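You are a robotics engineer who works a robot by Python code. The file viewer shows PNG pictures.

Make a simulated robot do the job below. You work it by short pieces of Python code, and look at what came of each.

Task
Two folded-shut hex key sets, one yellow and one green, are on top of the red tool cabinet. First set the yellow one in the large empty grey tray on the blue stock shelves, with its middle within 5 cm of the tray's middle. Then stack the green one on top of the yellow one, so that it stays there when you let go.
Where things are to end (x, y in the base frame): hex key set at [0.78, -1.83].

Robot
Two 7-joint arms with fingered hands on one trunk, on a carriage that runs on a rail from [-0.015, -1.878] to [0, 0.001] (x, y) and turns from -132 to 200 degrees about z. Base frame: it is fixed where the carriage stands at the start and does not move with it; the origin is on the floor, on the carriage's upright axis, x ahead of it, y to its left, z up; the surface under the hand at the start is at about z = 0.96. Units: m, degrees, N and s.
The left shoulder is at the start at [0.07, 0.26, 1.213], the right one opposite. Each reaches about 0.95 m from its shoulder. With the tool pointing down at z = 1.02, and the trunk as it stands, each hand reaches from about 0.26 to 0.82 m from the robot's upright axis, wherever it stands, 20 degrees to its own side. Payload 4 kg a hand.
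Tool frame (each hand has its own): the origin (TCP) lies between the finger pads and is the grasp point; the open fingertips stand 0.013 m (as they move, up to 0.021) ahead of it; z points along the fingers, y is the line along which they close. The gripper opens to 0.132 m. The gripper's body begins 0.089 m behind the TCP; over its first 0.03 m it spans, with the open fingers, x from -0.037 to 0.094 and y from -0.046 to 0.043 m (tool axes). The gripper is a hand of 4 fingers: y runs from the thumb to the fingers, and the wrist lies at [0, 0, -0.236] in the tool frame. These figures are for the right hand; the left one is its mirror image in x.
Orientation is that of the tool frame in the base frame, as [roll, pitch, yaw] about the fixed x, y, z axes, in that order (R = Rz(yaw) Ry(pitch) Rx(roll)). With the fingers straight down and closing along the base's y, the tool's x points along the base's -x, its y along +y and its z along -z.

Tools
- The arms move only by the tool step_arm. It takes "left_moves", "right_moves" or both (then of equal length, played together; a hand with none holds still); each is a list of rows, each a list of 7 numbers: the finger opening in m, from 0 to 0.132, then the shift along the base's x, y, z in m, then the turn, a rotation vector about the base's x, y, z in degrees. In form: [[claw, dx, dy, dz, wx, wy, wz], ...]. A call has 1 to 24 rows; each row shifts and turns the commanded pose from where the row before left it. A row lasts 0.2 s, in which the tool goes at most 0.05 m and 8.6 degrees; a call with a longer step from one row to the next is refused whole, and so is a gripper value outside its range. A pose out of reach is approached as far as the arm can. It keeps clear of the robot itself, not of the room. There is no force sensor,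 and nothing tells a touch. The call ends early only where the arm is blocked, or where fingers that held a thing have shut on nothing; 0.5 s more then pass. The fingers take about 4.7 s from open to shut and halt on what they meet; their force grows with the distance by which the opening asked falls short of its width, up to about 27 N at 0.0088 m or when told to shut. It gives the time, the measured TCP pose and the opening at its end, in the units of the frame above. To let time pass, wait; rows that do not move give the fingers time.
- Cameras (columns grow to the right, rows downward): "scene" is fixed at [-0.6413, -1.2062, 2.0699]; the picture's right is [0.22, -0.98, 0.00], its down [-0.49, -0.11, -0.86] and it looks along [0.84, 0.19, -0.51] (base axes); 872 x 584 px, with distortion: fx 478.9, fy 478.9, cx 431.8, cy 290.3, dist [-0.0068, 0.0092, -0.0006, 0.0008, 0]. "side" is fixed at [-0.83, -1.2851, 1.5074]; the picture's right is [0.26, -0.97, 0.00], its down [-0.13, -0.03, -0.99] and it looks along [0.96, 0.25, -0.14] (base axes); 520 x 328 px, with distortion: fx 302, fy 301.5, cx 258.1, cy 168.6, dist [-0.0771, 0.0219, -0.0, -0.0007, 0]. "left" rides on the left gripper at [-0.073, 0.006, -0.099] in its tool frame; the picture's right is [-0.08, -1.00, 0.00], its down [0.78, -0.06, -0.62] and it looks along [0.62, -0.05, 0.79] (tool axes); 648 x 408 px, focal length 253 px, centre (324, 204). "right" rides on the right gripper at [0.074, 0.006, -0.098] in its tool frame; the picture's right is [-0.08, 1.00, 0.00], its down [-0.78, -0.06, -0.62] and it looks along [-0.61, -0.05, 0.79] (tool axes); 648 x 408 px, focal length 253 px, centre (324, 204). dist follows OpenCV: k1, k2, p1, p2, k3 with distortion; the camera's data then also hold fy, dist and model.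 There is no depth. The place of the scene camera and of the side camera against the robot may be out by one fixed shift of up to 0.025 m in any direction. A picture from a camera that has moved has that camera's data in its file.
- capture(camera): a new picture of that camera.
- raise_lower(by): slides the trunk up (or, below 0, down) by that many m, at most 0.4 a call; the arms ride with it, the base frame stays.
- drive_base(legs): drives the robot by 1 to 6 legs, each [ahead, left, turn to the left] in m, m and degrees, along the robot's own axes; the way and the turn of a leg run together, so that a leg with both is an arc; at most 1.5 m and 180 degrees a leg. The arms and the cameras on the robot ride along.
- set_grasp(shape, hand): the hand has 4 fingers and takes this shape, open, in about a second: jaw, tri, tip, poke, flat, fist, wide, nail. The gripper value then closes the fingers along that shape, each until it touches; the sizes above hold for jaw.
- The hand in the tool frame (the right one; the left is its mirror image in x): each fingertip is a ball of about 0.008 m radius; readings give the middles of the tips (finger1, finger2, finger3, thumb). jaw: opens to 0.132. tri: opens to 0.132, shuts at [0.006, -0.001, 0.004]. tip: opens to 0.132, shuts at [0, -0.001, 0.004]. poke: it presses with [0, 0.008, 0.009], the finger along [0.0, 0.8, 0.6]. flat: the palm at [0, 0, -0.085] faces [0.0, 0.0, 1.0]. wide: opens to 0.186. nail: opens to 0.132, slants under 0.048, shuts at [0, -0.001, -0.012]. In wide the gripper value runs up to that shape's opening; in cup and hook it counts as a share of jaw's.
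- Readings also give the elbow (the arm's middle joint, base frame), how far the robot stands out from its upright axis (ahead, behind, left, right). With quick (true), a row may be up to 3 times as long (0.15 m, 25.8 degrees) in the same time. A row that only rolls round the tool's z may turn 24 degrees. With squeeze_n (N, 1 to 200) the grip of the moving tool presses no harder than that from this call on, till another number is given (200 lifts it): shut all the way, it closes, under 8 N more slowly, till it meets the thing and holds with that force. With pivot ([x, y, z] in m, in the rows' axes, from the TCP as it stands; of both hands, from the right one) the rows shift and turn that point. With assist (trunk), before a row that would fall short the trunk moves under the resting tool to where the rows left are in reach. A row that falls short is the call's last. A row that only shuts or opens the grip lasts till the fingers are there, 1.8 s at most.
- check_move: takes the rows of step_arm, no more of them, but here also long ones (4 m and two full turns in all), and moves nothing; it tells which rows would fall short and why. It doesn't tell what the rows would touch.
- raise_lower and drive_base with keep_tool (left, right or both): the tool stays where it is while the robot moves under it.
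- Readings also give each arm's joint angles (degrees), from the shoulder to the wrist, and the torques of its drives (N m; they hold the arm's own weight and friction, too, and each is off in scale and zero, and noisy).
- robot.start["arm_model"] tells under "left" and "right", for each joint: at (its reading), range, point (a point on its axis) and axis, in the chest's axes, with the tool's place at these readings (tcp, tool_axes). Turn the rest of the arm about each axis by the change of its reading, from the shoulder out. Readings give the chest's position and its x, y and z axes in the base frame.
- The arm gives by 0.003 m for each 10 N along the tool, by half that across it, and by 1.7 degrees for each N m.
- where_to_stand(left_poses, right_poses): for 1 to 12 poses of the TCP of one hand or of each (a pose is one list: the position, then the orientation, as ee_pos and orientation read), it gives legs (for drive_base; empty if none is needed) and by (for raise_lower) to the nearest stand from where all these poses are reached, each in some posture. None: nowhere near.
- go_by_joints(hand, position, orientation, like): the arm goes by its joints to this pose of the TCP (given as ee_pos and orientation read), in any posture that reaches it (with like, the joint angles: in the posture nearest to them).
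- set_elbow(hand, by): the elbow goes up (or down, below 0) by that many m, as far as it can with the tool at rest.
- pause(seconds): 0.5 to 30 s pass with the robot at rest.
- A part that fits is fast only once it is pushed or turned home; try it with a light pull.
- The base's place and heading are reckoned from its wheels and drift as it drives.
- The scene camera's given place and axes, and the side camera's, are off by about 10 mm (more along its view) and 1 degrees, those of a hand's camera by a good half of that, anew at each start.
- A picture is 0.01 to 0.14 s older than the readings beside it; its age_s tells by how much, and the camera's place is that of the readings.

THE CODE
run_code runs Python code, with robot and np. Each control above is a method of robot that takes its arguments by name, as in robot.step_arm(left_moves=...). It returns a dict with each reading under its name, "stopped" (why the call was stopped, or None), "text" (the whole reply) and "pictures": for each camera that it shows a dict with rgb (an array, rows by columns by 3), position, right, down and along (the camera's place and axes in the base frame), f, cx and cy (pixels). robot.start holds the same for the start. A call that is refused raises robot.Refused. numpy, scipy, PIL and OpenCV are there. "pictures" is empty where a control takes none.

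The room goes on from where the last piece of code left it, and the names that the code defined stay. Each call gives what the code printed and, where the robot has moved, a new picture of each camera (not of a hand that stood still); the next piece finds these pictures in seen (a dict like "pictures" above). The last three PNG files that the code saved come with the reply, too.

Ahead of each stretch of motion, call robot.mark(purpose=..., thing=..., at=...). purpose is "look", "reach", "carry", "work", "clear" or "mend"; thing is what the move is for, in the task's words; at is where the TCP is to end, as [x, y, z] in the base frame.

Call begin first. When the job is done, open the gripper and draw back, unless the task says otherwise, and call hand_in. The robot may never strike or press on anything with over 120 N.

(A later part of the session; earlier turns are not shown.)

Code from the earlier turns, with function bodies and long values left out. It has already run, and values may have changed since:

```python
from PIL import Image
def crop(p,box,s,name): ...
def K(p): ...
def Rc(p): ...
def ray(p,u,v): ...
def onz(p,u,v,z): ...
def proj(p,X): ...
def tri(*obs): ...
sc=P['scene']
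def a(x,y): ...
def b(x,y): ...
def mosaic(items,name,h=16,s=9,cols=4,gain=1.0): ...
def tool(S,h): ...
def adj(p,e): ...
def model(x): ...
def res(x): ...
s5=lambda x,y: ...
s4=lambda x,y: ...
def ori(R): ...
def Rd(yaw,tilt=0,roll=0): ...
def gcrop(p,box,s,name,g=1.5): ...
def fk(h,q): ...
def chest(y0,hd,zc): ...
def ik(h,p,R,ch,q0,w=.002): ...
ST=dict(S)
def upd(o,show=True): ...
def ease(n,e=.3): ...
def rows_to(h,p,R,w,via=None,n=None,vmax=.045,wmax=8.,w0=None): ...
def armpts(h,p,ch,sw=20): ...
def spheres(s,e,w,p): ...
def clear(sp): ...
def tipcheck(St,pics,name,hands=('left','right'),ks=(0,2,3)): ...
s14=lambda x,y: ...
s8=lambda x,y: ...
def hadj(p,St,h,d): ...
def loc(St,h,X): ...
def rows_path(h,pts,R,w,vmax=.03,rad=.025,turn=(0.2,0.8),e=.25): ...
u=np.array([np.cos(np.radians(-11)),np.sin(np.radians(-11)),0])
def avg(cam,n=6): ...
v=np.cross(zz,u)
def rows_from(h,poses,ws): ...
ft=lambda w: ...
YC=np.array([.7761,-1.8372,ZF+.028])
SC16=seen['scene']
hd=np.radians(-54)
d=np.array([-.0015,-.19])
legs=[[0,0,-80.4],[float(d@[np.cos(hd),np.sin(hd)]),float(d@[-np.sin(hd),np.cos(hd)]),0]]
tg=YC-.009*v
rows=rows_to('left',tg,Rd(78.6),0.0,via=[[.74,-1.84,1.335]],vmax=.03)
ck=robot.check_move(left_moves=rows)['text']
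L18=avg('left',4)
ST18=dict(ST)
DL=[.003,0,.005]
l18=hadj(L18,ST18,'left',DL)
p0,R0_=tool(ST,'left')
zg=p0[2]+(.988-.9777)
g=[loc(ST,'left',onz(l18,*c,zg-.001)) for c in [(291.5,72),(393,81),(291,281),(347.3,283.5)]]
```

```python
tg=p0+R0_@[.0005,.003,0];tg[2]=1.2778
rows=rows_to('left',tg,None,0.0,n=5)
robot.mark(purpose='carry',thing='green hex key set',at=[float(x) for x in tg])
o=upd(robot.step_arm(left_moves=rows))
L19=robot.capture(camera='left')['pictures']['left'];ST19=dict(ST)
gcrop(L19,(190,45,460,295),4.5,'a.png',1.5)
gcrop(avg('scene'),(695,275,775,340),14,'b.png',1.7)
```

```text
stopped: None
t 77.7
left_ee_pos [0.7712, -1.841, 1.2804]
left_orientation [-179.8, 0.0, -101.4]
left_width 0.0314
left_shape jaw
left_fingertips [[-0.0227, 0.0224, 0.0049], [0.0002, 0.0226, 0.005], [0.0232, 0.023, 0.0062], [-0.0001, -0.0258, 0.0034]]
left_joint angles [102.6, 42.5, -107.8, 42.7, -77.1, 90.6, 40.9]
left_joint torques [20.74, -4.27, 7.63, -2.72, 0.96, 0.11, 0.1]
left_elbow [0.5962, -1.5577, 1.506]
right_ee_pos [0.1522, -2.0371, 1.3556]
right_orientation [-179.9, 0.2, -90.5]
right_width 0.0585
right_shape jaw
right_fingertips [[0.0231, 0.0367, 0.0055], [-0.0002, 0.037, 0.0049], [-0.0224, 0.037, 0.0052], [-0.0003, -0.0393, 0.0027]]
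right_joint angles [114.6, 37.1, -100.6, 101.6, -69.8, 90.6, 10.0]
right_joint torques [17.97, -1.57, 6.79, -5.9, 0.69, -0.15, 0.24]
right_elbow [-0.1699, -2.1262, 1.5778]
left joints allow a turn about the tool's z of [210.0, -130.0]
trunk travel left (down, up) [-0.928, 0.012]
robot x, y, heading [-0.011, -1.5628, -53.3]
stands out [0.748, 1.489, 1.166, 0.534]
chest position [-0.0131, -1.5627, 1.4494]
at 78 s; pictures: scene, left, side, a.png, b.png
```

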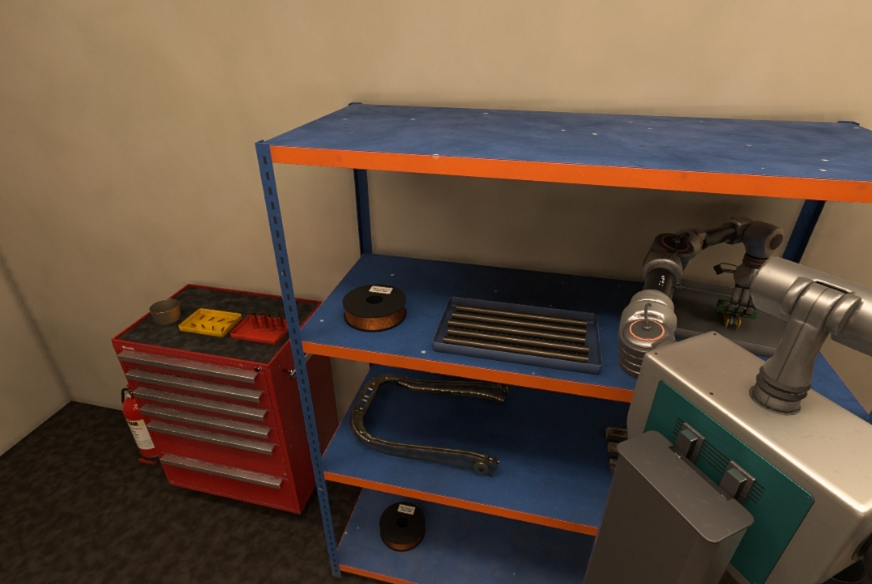

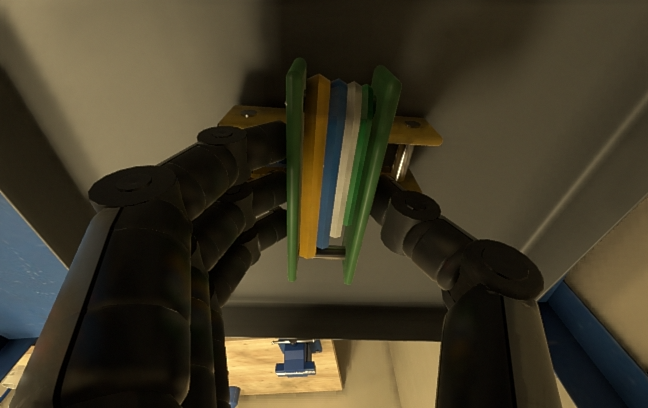

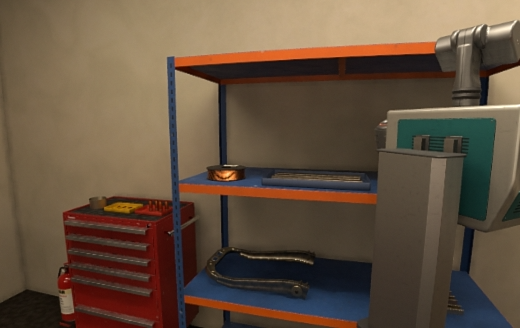

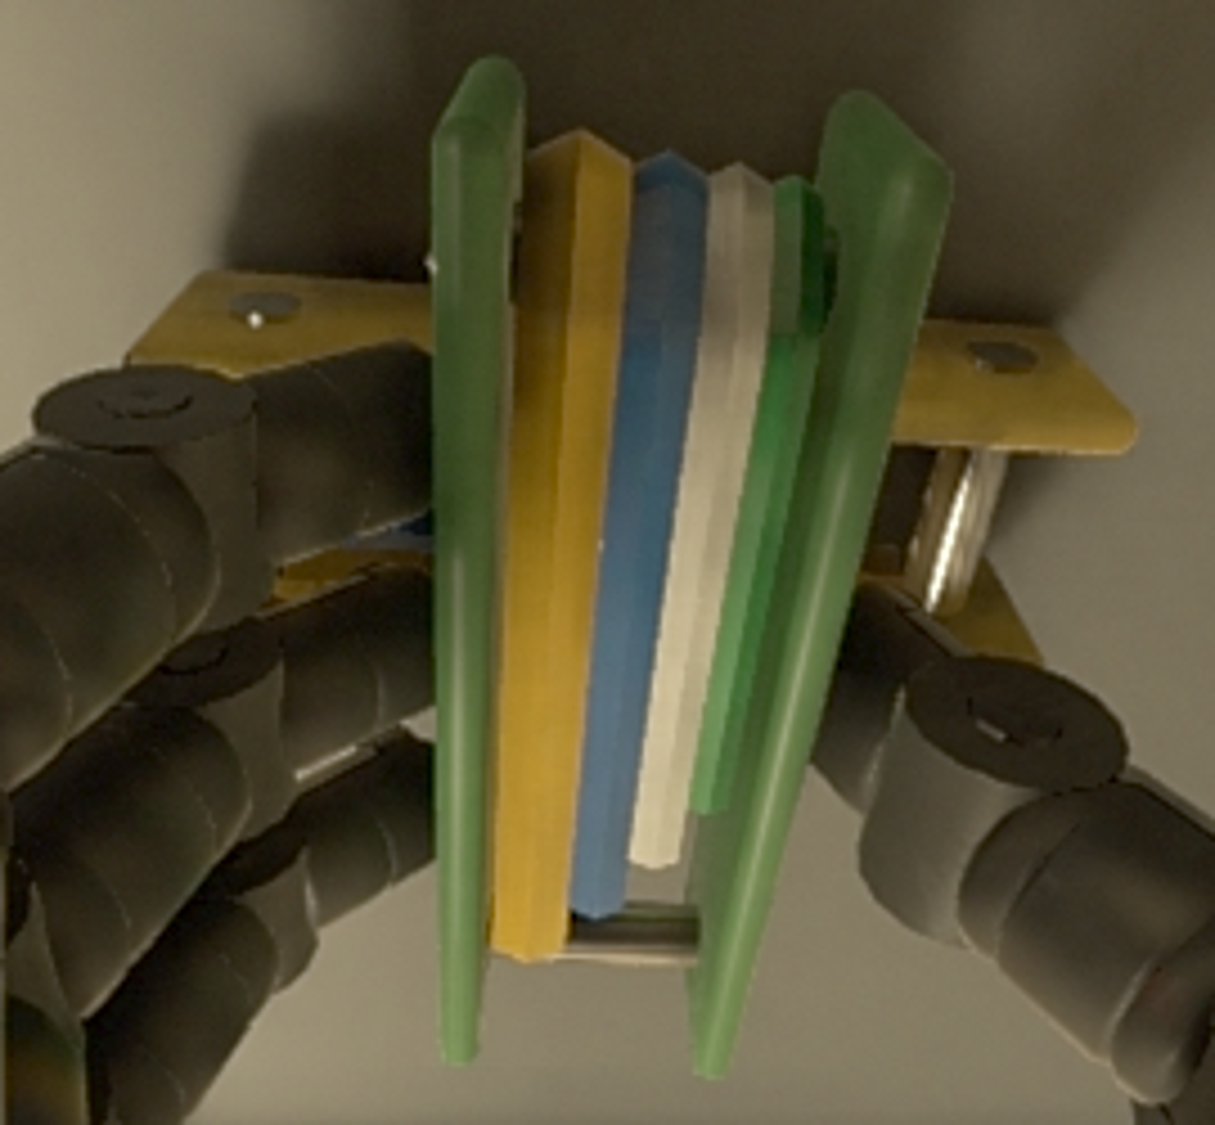

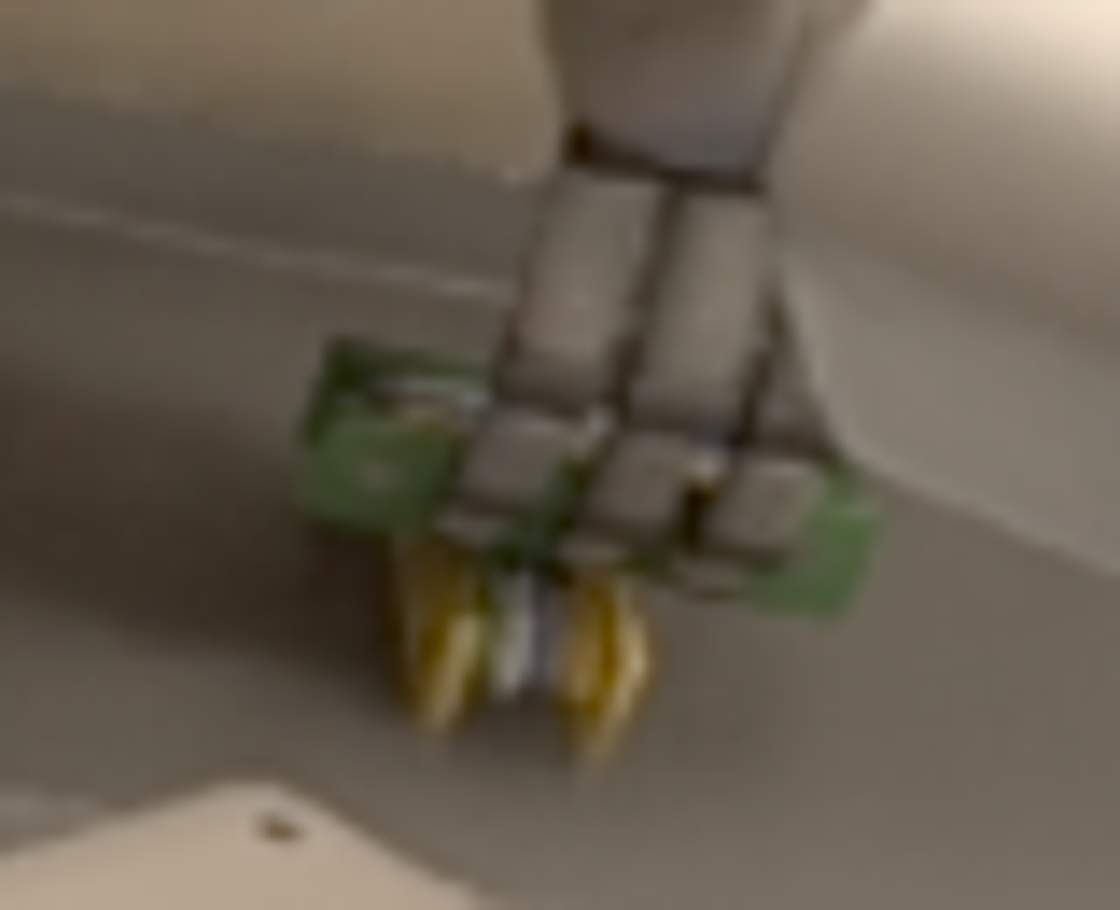

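```python
robot.mark(purpose='clear',thing='green hex key set',at=[.7712,-1.841,1.2805])
o=upd(robot.step_arm(left_moves=[[0,0,0,.002,0,0,0],[.052,0,0,0,0,0,0]]))
L20=robot.capture(camera='left')['pictures']['left'];ST20=dict(ST)
gcrop(L20,(190,45,460,295),4.5,'a.png',1.5)
gcrop(avg('scene'),(695,275,775,340),14,'b.png',1.7)
```

```text
stopped: None
t 79.1
left_ee_pos [0.7711, -1.8411, 1.2805]
left_orientation [-179.8, 0.1, -101.4]
left_width 0.0518
left_shape jaw
left_fingertips [[-0.023, 0.034, 0.0047], [-0.0002, 0.0341, 0.0055], [0.0232, 0.0344, 0.0055], [0.0003, -0.0343, 0.0034]]
left_joint angles [102.8, 42.5, -107.8, 42.9, -77.2, 90.6, 41.0]
left_joint torques [23.51, -4.04, 7.69, -3.65, 0.87, -0.05, 0.2]
left_elbow [0.5962, -1.5577, 1.506]
right_ee_pos [0.1527, -2.0376, 1.3553]
right_orientation [-180.0, 0.2, -90.5]
right_width 0.0585
right_shape jaw
right_fingertips [[0.0231, 0.0367, 0.0055], [-0.0002, 0.037, 0.0049], [-0.0224, 0.037, 0.0052], [-0.0003, -0.0393, 0.0027]]
right_joint angles [114.6, 37.1, -100.6, 101.6, -69.8, 90.6, 10.0]
right_joint torques [18.5, -1.22, 6.6, -5.98, 0.69, -0.08, 0.19]
right_elbow [-0.1699, -2.1262, 1.5778]
left joints allow a turn about the tool's z of [210.0, -130.0]
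trunk travel left (down, up) [-0.928, 0.012]
robot x, y, heading [-0.011, -1.5629, -53.3]
stands out [0.752, 1.489, 1.166, 0.534]
chest position [-0.0126, -1.5632, 1.4492]
at 79 s; pictures: scene, left, side, a.png, b.png
```

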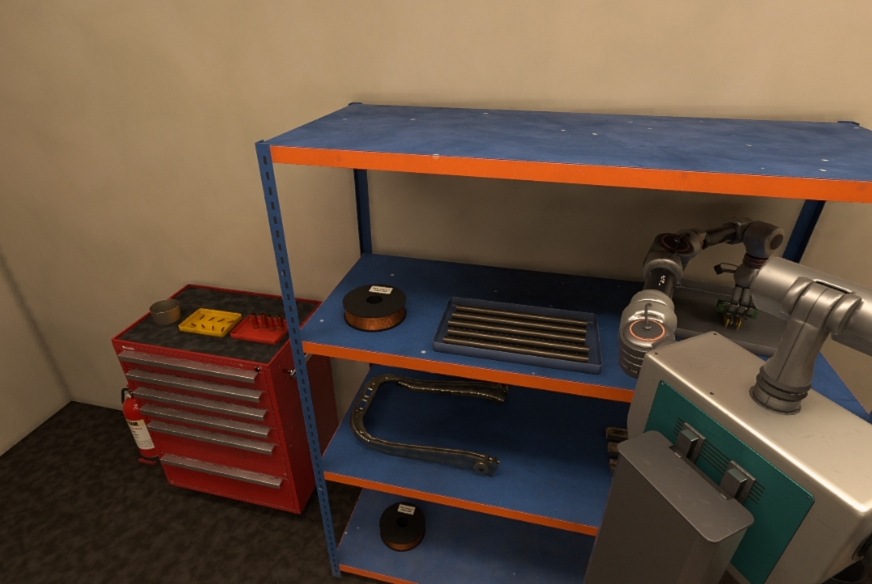

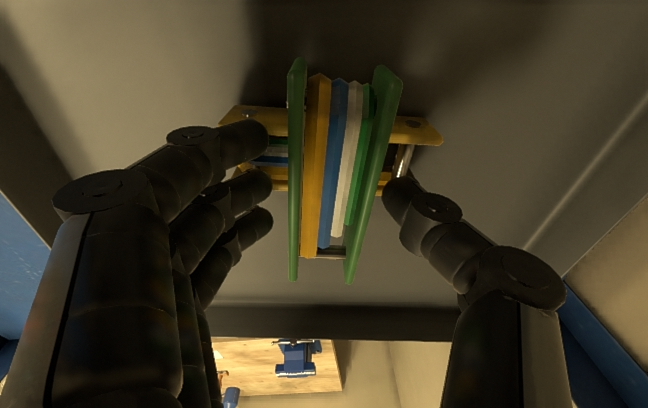

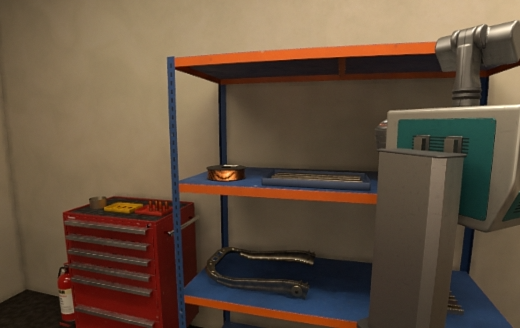

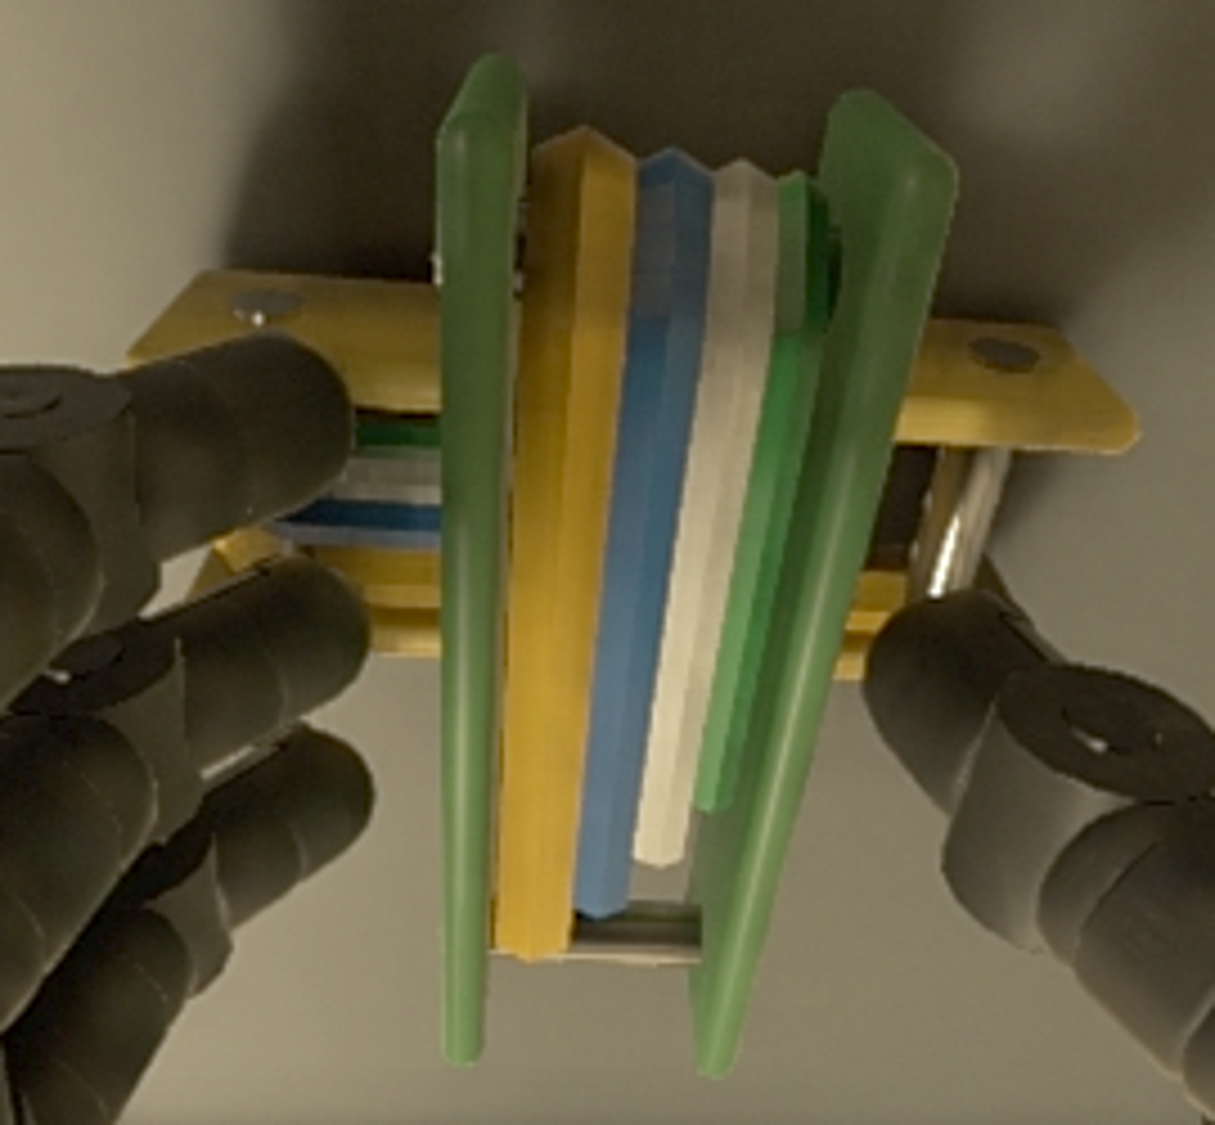

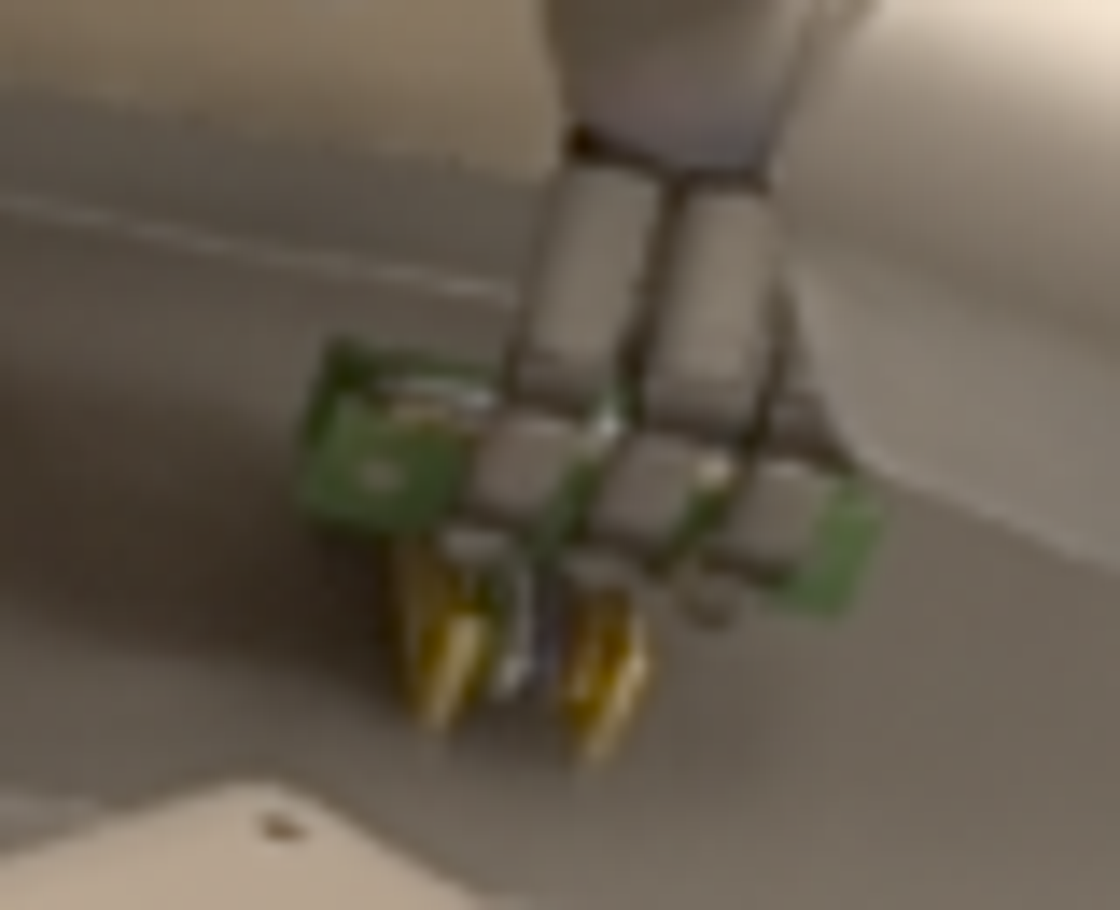

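```python
tg=[.70,-1.62,1.36]
rows=rows_path('left',[[.7711,-1.8411,1.355],tg],None,.09,vmax=.04,rad=.03)
robot.mark(purpose='clear',thing='green hex key set',at=tg)
o=upd(robot.step_arm(left_moves=rows))
```

```text
stopped: None
t 81.4
left_ee_pos [0.7005, -1.6206, 1.3602]
left_orientation [-179.6, 0.1, -101.4]
left_width 0.0876
left_shape jaw
left_fingertips [[-0.0223, 0.0535, 0.0049], [-0.0002, 0.0523, 0.005], [0.0232, 0.0521, 0.0057], [0.0005, -0.0544, 0.0043]]
left_joint angles [123.3, 78.2, -106.6, 87.3, -84.4, 106.2, 51.0]
left_joint torques [12.06, -10.98, 10.69, -2.6, 1.0, 0.01, 0.05]
left_elbow [0.5795, -1.3239, 1.5016]
right_ee_pos [0.1511, -2.0369, 1.3541]
right_orientation [-180.0, 0.3, -90.5]
right_width 0.0585
right_shape jaw
right_fingertips [[0.0231, 0.0367, 0.0055], [-0.0002, 0.037, 0.0049], [-0.0224, 0.037, 0.0052], [-0.0003, -0.0393, 0.0027]]
right_joint angles [114.6, 37.1, -100.6, 101.6, -69.8, 90.5, 10.0]
right_joint torques [18.85, -2.21, 6.62, -6.04, 0.68, -0.07, 0.23]
right_elbow [-0.1699, -2.1262, 1.5778]
left joints allow a turn about the tool's z of [220.0, -120.0]
trunk travel left (down, up) [-0.928, 0.012]
robot x, y, heading [-0.011, -1.5629, -53.3]
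stands out [0.583, 1.489, 1.166, 0.535]
chest position [-0.0121, -1.5633, 1.4515]
at 81 s; pictures: scene, left, side
```

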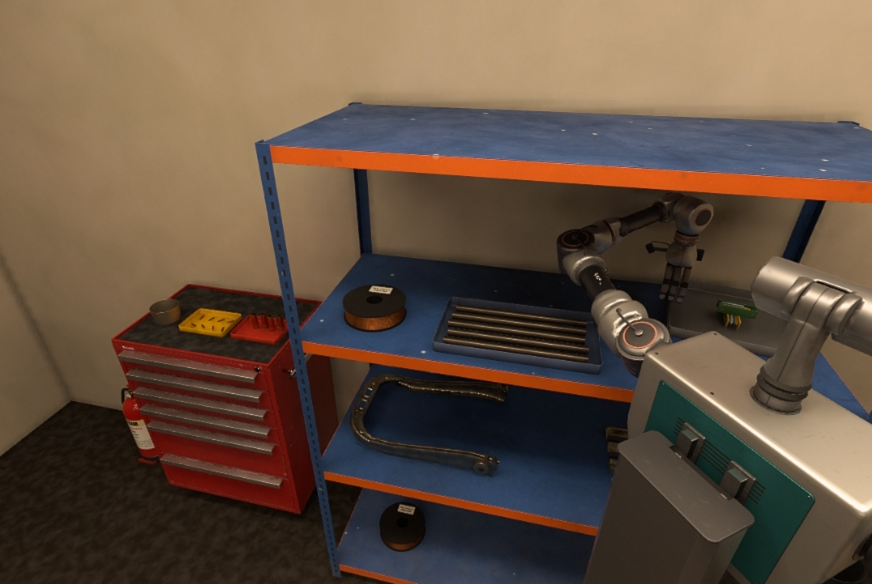

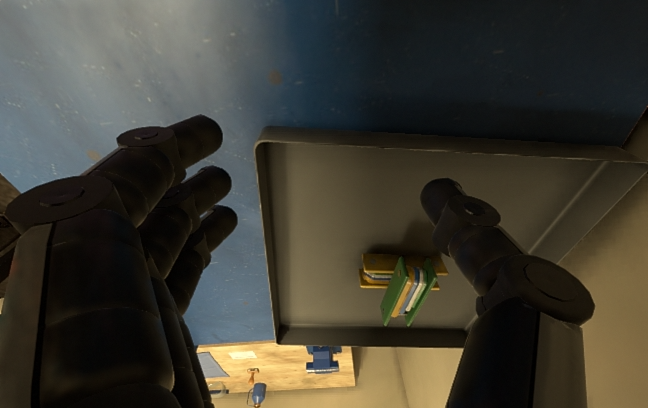

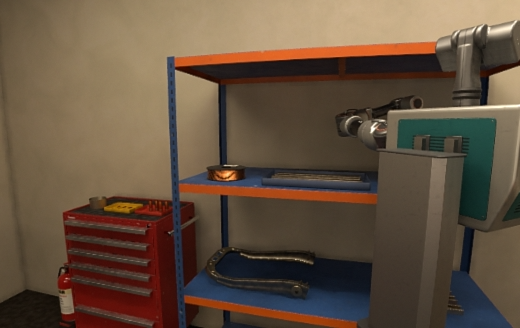

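```python
Lf=avg('left',4);Sf=avg('scene');lf=hadj(Lf,ST,'left',DL)
gcrop(Lf,(330,225,480,345),7,'a.png',1.6)
uv=lambda X:(round(X@u,4),round(X@v,4))
print('front',[uv(onz(lf,*q,1.261)) for q in [(258,180),(274,330)]],'back',[uv(onz(lf,*q,1.261)) for q in [(640,177),(560,260)]])
print('left',[uv(onz(lf,*q,1.261)) for q in [(300,142),(560,157)]],'right',[uv(onz(lf,*q,1.261)) for q in [(290,344),(455,347.5)]])
print('yellow',[uv(onz(lf,*q,1.26)) for q in [(363,270),(448,273),(359,287),(440,289)]])
ims=[gcrop(p,(640,255,830,385),3,'b.png',1.6) for p in (sc,SC16,Sf)]
ims2=[gcrop(p,(100,260,290,390),3,'b.png',1.6) for p in (sc,Sf)]
ims3=[gcrop(p,(320,260,620,390),1.9,'b.png',1.6) for p in (sc,Sf)]
M=Image.new('RGB',(1140,1030));M.paste(ims[0],(0,0));M.paste(ims[2],(570,0));M.paste(ims2[0],(0,390));M.paste(ims2[1],(570,390));M.paste(ims3[0],(0,780));M.paste(ims3[1],(570,780));M.save('b.png')
M=Image.new('RGB',(1140,390));M.paste(ims[0],(0,0));M.paste(ims[1],(570,0));M.save('c.png')
```

```text
front [(np.float64(0.9395), np.float64(-1.5151)), (np.float64(0.9397), np.float64(-1.7988))] back [(np.float64(1.2855), np.float64(-1.4884)), (np.float64(1.2875), np.float64(-1.6043))]
left [(np.float64(0.977), np.float64(-1.4757)), (np.float64(1.1995), np.float64(-1.4741))] right [(np.float64(0.9646), np.float64(-1.8475)), (np.float64(1.2549), np.float64(-1.8442))]
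yellow [(np.float64(1.0567), np.float64(-1.6395)), (np.float64(1.1641), np.float64(-1.6386)), (np.float64(1.0574), np.float64(-1.6754)), (np.float64(1.1663), np.float64(-1.6731))]
at 81 s; pictures: a.png, b.png, c.png
```

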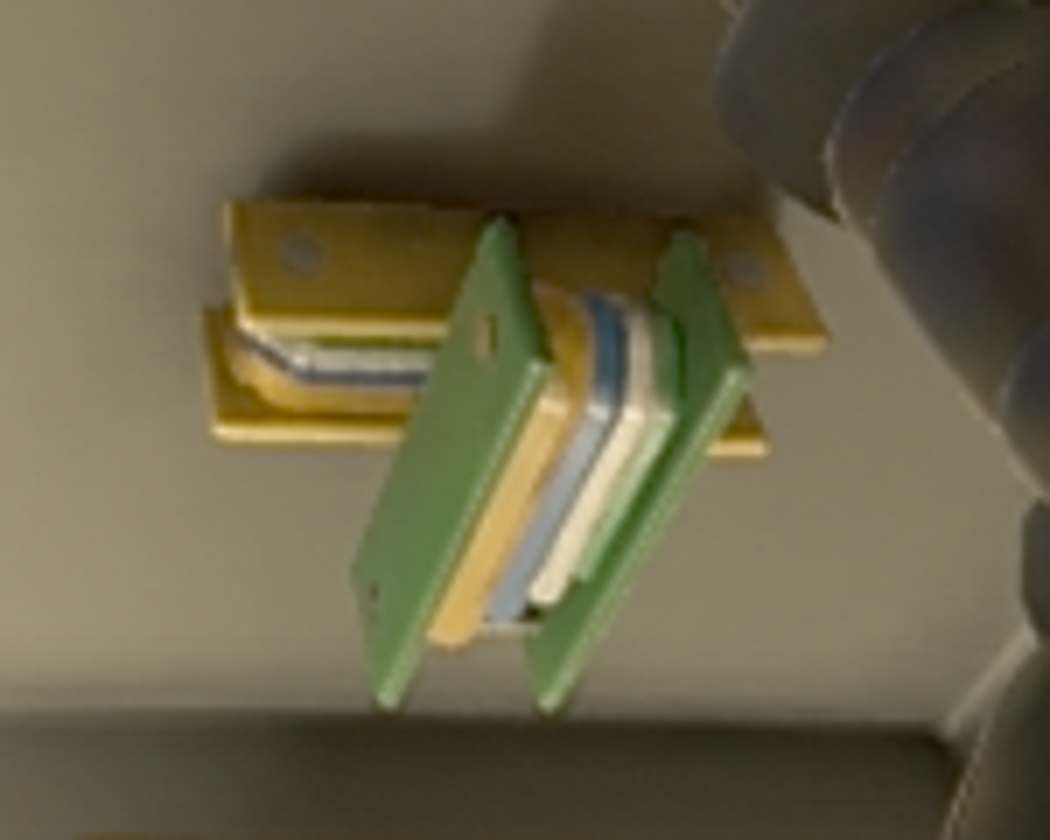

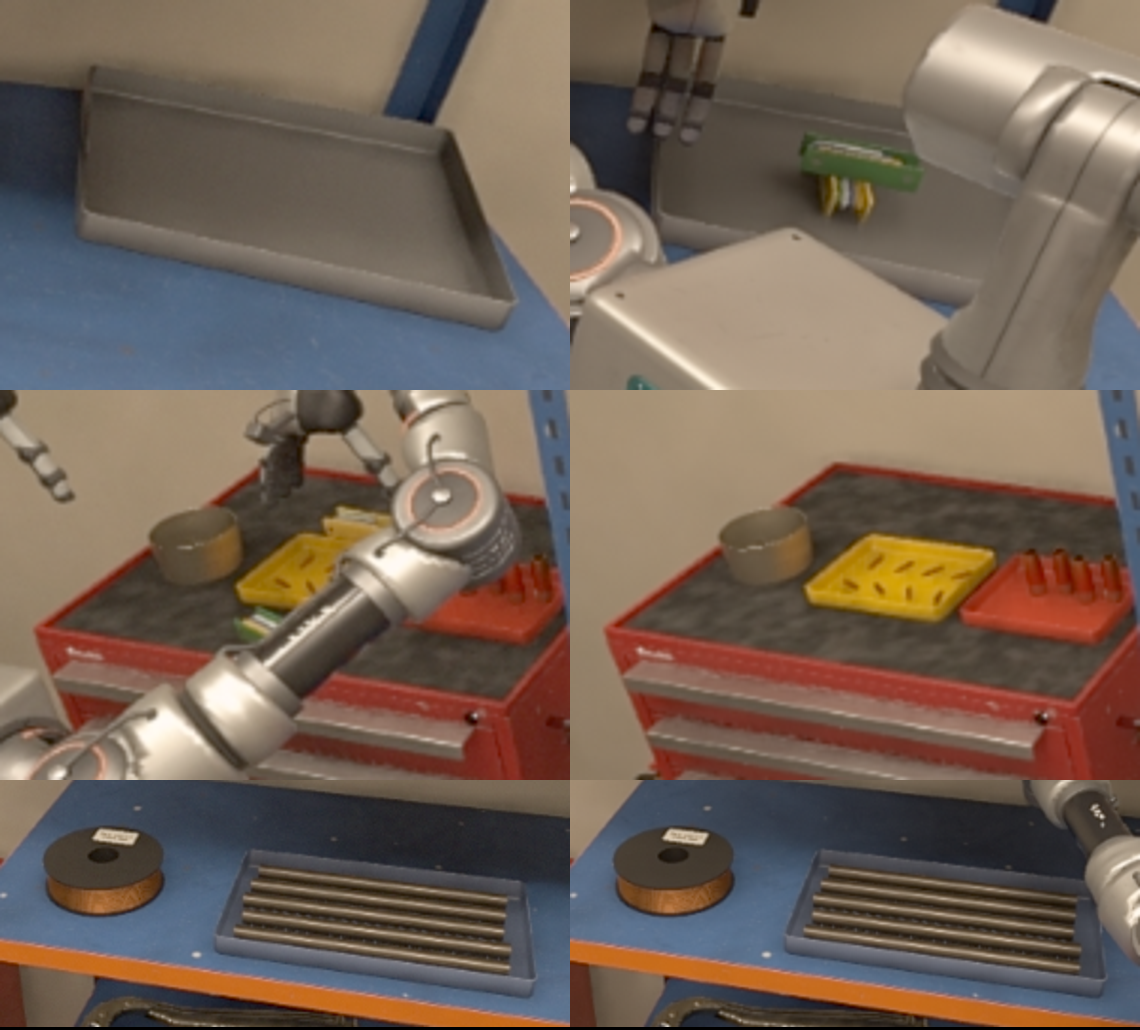

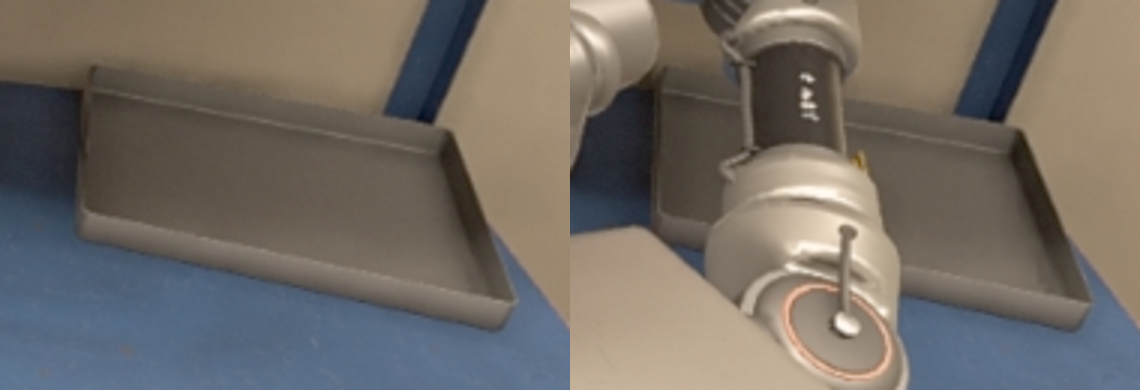

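Request:
hand_in()

```text
Handed in.
```

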